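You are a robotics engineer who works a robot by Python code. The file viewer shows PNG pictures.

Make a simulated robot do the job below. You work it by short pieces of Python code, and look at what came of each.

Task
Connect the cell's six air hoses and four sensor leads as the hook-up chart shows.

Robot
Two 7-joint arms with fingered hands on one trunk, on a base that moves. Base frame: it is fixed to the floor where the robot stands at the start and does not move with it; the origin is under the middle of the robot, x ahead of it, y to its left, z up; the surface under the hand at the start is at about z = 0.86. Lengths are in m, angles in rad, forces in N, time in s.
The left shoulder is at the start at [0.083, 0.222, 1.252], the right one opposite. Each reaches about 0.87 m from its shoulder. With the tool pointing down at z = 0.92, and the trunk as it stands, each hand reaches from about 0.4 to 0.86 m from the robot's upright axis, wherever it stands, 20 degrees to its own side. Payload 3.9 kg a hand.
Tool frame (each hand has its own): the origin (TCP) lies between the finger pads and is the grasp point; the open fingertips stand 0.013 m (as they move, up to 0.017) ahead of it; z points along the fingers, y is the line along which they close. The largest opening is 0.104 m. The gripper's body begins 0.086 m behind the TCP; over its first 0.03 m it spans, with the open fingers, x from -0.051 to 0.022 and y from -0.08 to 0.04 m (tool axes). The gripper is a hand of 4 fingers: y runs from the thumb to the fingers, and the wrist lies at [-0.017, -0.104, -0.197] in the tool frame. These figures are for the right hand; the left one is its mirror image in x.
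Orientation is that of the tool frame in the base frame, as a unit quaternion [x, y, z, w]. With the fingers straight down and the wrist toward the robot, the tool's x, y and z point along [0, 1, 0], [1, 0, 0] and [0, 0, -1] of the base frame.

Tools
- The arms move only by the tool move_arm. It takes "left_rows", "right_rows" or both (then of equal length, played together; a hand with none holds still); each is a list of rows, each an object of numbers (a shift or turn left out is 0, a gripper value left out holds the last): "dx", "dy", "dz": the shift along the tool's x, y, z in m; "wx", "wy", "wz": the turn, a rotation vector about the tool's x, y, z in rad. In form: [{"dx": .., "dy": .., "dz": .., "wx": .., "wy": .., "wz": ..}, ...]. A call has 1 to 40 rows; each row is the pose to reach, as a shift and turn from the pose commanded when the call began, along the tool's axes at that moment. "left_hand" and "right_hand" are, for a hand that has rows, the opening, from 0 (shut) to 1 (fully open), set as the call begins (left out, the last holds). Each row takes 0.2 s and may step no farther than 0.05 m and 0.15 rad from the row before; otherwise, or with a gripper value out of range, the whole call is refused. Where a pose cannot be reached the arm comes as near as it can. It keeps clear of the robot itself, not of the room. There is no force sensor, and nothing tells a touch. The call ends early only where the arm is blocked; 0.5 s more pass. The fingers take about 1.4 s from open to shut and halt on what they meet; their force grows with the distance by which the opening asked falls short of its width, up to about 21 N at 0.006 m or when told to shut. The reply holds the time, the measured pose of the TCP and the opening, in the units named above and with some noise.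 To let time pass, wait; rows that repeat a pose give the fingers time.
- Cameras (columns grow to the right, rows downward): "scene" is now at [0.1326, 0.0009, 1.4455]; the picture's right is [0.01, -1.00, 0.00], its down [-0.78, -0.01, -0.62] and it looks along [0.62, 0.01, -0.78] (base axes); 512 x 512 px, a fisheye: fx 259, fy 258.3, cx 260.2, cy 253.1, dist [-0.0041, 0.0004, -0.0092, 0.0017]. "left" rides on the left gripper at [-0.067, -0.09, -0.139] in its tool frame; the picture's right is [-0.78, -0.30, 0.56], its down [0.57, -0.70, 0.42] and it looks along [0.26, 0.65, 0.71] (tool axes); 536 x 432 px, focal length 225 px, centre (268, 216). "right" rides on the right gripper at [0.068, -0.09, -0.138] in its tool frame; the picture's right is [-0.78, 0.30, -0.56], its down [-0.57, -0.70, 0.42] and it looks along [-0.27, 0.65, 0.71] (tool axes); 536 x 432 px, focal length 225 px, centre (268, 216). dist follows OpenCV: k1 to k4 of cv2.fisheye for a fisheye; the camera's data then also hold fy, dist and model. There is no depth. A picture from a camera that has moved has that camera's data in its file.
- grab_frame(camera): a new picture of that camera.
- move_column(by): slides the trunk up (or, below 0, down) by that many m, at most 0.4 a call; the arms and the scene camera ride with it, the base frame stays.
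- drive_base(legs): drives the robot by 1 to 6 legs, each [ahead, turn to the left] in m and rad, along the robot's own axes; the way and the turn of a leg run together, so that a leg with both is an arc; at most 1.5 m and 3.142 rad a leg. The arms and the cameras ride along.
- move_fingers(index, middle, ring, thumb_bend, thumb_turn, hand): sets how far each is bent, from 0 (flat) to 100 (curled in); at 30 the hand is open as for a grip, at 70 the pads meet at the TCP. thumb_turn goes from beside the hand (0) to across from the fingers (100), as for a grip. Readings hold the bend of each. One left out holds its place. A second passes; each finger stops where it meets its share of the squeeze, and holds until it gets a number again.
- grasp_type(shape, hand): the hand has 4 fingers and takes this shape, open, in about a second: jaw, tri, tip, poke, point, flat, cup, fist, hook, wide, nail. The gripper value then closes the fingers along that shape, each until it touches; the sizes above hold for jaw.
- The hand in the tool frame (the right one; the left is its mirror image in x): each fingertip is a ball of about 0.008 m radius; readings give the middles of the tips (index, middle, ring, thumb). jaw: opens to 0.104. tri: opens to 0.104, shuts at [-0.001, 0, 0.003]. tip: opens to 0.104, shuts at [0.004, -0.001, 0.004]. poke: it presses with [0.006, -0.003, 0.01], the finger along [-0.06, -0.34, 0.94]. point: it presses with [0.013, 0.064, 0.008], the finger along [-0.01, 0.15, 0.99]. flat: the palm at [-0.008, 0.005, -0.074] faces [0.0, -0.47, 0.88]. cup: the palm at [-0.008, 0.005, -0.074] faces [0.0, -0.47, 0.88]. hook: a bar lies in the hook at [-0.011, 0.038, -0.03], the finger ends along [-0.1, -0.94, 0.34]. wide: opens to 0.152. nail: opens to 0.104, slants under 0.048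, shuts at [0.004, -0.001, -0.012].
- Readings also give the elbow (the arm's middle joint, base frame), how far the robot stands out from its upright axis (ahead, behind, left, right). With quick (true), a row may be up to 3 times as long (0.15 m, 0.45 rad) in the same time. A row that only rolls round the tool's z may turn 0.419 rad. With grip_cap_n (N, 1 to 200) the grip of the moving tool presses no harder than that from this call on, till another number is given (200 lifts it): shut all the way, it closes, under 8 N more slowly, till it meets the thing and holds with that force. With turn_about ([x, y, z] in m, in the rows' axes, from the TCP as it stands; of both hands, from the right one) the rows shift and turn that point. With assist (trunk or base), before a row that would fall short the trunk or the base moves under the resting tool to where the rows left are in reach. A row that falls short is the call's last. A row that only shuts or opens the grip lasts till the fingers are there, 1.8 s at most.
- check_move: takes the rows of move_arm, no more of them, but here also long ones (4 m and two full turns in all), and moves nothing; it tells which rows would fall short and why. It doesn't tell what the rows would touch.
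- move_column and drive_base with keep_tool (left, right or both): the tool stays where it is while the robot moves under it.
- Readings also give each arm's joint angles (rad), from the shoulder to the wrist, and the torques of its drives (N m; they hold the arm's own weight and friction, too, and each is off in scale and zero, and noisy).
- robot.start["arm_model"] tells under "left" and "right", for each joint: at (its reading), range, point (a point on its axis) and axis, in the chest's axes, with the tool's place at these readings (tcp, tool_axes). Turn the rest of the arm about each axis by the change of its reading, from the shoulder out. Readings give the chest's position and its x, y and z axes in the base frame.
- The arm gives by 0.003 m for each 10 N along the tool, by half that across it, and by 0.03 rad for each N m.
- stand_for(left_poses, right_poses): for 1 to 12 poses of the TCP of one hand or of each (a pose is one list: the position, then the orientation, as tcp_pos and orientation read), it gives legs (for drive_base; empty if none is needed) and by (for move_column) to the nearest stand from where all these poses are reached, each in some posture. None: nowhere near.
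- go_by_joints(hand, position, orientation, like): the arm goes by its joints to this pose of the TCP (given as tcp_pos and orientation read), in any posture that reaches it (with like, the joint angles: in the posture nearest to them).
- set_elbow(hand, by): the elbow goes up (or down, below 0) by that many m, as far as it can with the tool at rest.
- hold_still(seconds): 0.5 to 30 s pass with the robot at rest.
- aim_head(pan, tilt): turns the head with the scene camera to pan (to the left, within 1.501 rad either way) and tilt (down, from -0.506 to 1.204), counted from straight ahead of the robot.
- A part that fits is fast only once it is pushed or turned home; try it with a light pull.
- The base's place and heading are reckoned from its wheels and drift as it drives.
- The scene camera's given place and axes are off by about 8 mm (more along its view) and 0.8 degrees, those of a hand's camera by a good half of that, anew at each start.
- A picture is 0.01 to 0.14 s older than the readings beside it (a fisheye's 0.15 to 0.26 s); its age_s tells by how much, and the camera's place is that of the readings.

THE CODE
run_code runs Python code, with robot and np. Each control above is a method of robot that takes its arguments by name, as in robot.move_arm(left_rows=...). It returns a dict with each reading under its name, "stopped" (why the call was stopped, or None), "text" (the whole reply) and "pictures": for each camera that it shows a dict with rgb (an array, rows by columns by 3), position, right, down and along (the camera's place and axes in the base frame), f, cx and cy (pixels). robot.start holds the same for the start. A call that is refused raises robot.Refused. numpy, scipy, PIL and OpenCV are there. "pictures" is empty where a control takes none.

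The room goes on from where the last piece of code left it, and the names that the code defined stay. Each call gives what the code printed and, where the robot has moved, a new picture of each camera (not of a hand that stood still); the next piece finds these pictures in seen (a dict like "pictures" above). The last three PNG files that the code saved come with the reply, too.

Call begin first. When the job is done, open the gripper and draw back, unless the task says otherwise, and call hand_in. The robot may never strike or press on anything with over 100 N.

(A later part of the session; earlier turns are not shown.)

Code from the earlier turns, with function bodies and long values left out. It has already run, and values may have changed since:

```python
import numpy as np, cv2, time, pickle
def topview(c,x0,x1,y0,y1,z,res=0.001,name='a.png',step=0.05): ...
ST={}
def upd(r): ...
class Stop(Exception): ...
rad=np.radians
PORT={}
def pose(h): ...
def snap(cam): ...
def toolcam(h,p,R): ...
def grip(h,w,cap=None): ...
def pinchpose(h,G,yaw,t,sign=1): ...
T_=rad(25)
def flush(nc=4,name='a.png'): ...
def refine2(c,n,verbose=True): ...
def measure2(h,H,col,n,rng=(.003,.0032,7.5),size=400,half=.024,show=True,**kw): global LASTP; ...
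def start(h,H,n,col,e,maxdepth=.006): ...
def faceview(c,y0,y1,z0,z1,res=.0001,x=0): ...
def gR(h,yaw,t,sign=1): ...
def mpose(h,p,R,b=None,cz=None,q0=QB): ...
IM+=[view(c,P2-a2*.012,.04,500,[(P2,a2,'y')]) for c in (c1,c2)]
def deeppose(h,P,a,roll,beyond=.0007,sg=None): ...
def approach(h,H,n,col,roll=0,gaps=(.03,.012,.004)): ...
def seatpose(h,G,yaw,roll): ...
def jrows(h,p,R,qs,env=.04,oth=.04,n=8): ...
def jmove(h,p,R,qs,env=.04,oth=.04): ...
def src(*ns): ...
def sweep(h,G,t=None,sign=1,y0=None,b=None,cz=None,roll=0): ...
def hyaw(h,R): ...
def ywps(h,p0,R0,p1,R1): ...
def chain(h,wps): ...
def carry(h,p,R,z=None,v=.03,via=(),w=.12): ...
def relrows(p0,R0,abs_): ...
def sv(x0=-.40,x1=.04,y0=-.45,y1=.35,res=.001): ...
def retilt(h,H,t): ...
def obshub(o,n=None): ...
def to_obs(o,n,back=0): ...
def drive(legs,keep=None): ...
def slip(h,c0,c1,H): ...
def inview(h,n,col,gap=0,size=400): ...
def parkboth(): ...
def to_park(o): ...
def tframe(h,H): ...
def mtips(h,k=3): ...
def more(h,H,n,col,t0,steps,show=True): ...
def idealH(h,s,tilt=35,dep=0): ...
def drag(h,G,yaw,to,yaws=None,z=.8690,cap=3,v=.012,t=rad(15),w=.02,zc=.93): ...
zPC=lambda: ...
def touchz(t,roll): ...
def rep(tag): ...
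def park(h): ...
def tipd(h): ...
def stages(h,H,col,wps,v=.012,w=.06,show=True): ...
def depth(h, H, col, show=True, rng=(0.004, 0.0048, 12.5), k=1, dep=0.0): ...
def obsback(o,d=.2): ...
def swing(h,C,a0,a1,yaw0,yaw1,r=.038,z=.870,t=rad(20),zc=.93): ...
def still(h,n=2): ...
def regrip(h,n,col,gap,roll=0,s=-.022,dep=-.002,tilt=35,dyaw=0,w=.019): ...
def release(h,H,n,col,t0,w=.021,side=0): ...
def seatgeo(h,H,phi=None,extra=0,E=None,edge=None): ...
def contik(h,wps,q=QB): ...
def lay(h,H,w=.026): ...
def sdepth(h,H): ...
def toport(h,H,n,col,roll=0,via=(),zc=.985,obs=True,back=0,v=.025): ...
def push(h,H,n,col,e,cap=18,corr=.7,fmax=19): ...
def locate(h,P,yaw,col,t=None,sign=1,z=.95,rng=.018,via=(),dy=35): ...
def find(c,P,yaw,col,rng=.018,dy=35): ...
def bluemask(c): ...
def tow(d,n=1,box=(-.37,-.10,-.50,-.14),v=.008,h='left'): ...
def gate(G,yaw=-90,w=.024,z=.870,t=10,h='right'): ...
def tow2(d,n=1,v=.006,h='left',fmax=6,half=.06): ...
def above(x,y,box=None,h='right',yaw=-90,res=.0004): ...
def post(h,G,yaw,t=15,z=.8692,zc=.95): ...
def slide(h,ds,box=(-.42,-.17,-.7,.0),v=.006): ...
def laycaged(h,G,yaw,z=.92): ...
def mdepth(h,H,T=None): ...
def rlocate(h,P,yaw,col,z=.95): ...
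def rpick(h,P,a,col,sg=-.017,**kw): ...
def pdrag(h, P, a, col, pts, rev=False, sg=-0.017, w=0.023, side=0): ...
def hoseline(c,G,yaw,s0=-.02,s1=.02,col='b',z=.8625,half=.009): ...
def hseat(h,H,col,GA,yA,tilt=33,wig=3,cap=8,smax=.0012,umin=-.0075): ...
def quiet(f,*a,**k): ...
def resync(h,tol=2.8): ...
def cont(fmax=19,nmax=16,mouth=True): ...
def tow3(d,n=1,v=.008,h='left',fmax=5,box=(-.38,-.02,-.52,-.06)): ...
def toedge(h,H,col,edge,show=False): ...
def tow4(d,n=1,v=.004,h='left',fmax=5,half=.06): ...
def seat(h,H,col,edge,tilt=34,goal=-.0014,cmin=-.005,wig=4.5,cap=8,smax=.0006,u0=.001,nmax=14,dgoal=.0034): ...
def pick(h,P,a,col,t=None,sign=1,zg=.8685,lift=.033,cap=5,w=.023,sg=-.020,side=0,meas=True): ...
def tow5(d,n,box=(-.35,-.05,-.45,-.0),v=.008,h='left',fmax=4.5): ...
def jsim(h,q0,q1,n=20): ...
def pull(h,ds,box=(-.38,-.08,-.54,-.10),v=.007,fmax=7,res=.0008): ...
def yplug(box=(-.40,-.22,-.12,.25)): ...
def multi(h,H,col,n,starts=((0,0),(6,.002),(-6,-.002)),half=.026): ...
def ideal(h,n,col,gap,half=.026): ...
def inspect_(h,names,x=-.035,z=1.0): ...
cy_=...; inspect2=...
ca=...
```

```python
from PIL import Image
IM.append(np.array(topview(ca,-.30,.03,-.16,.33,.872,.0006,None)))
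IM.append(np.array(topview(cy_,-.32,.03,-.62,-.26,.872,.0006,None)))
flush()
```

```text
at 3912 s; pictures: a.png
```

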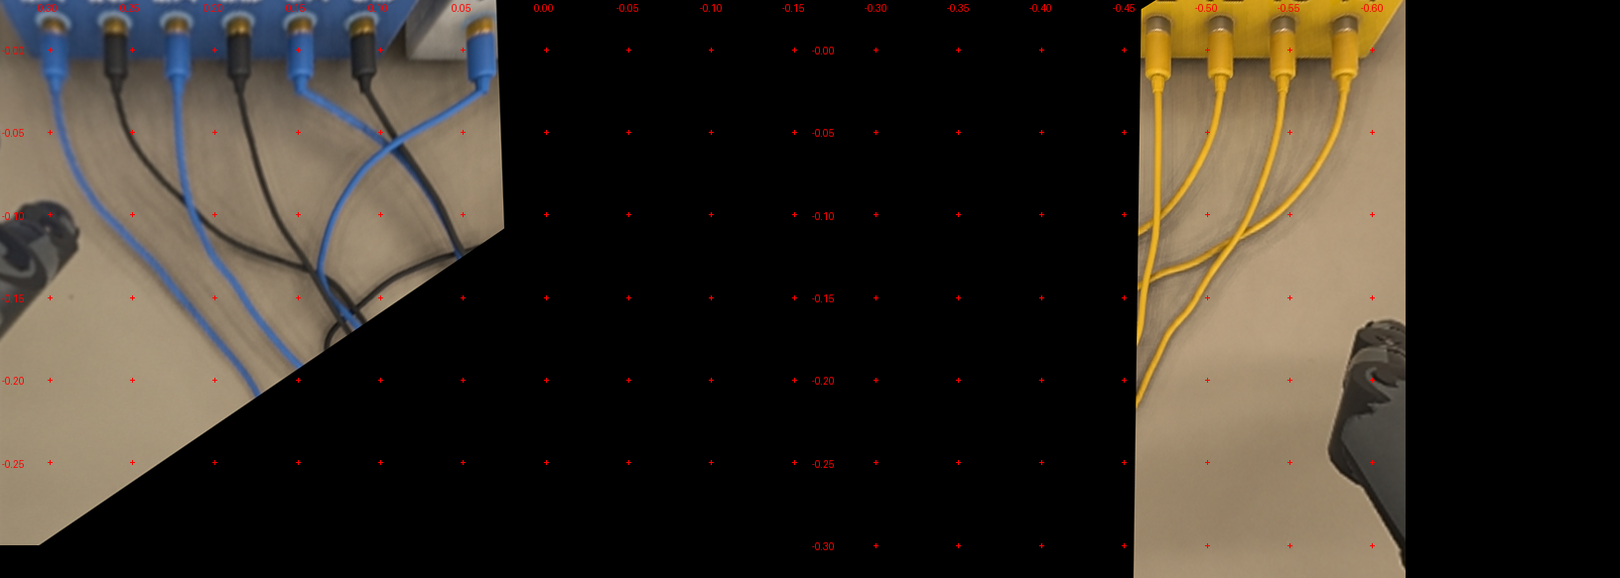

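```python
try:
    carry('left',*park('left'),z=1.05)
    for k in ('left','right'): grip(k,.095)
    upd(robot.hold_still(seconds=5))
except Stop as ex: print('Stop',ex)
print({k:(pose(k)[0].round(3),ST[k+'_gripper_width']) for k in ('left','right')})
sv(-.42,.06,-.70,.36,.0007)
flush()
```

```text
{'left': (array([-0.268,  0.412,  1.073]), 0.0957), 'right': (array([-0.185, -0.764,  1.07 ]), 0.0933)}
at 3923 s; pictures: scene, right, left, a.png
```

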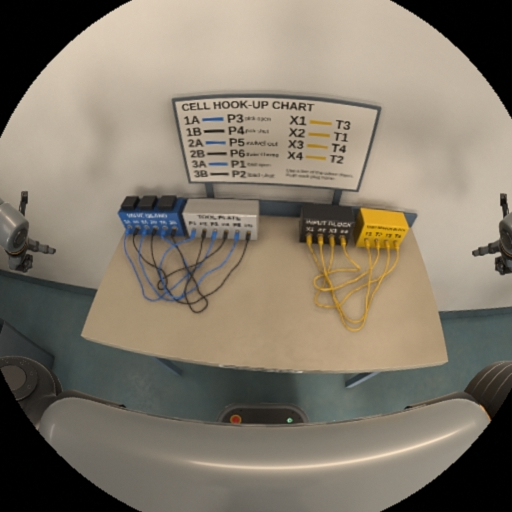

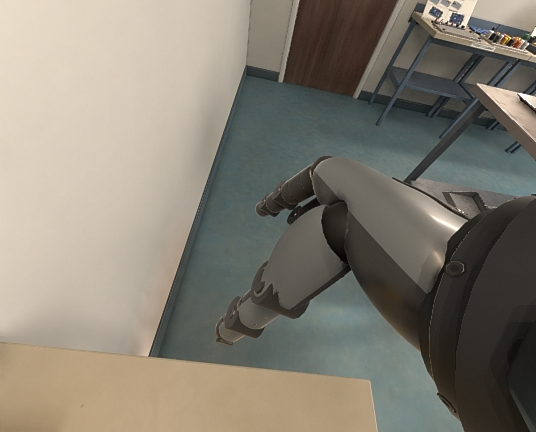

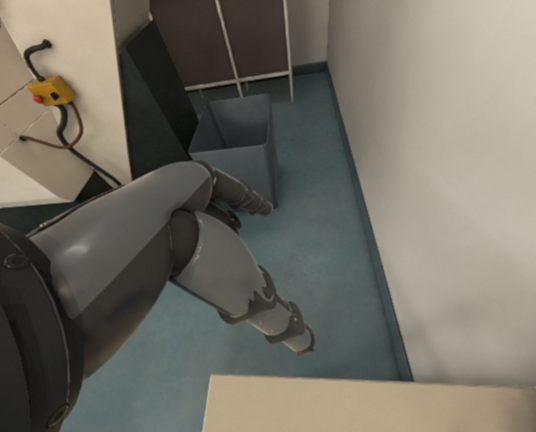

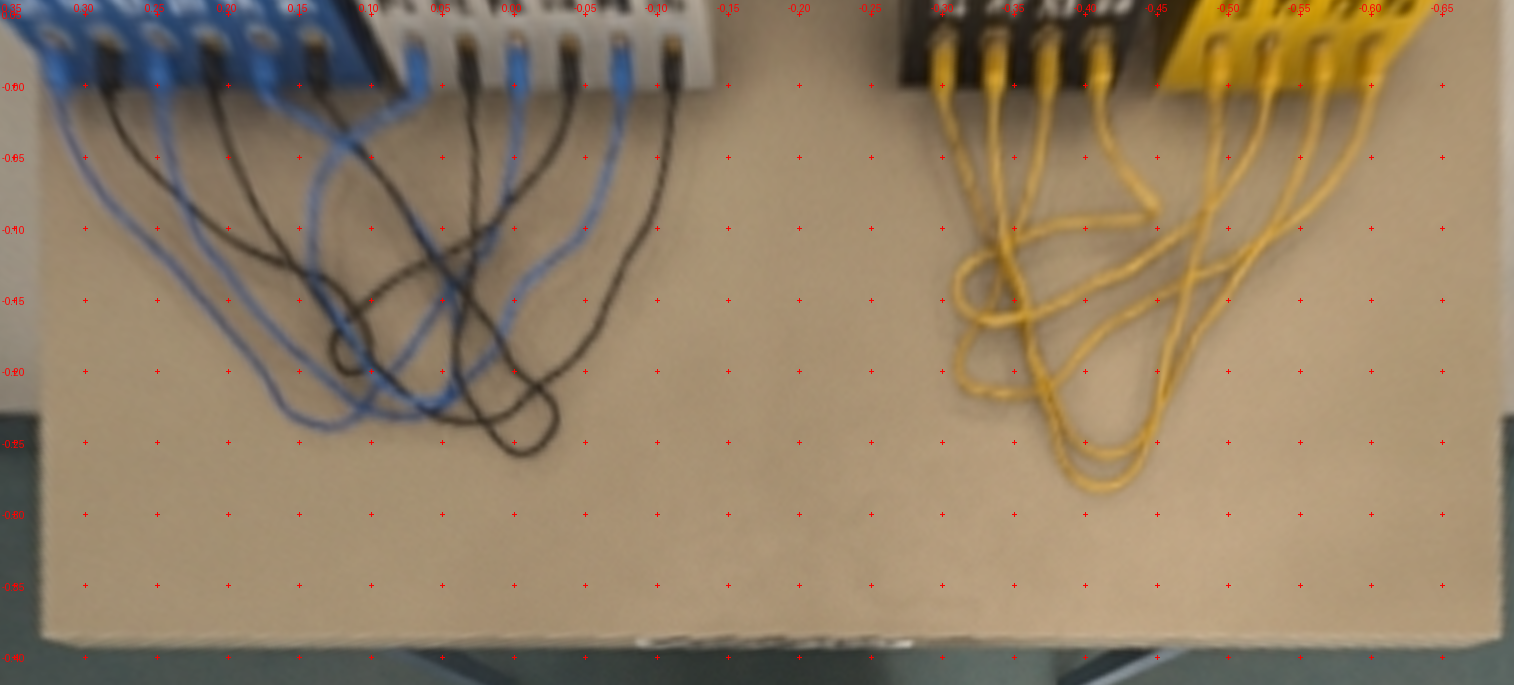

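Request:
hand_in()

```text
Handed in.
```

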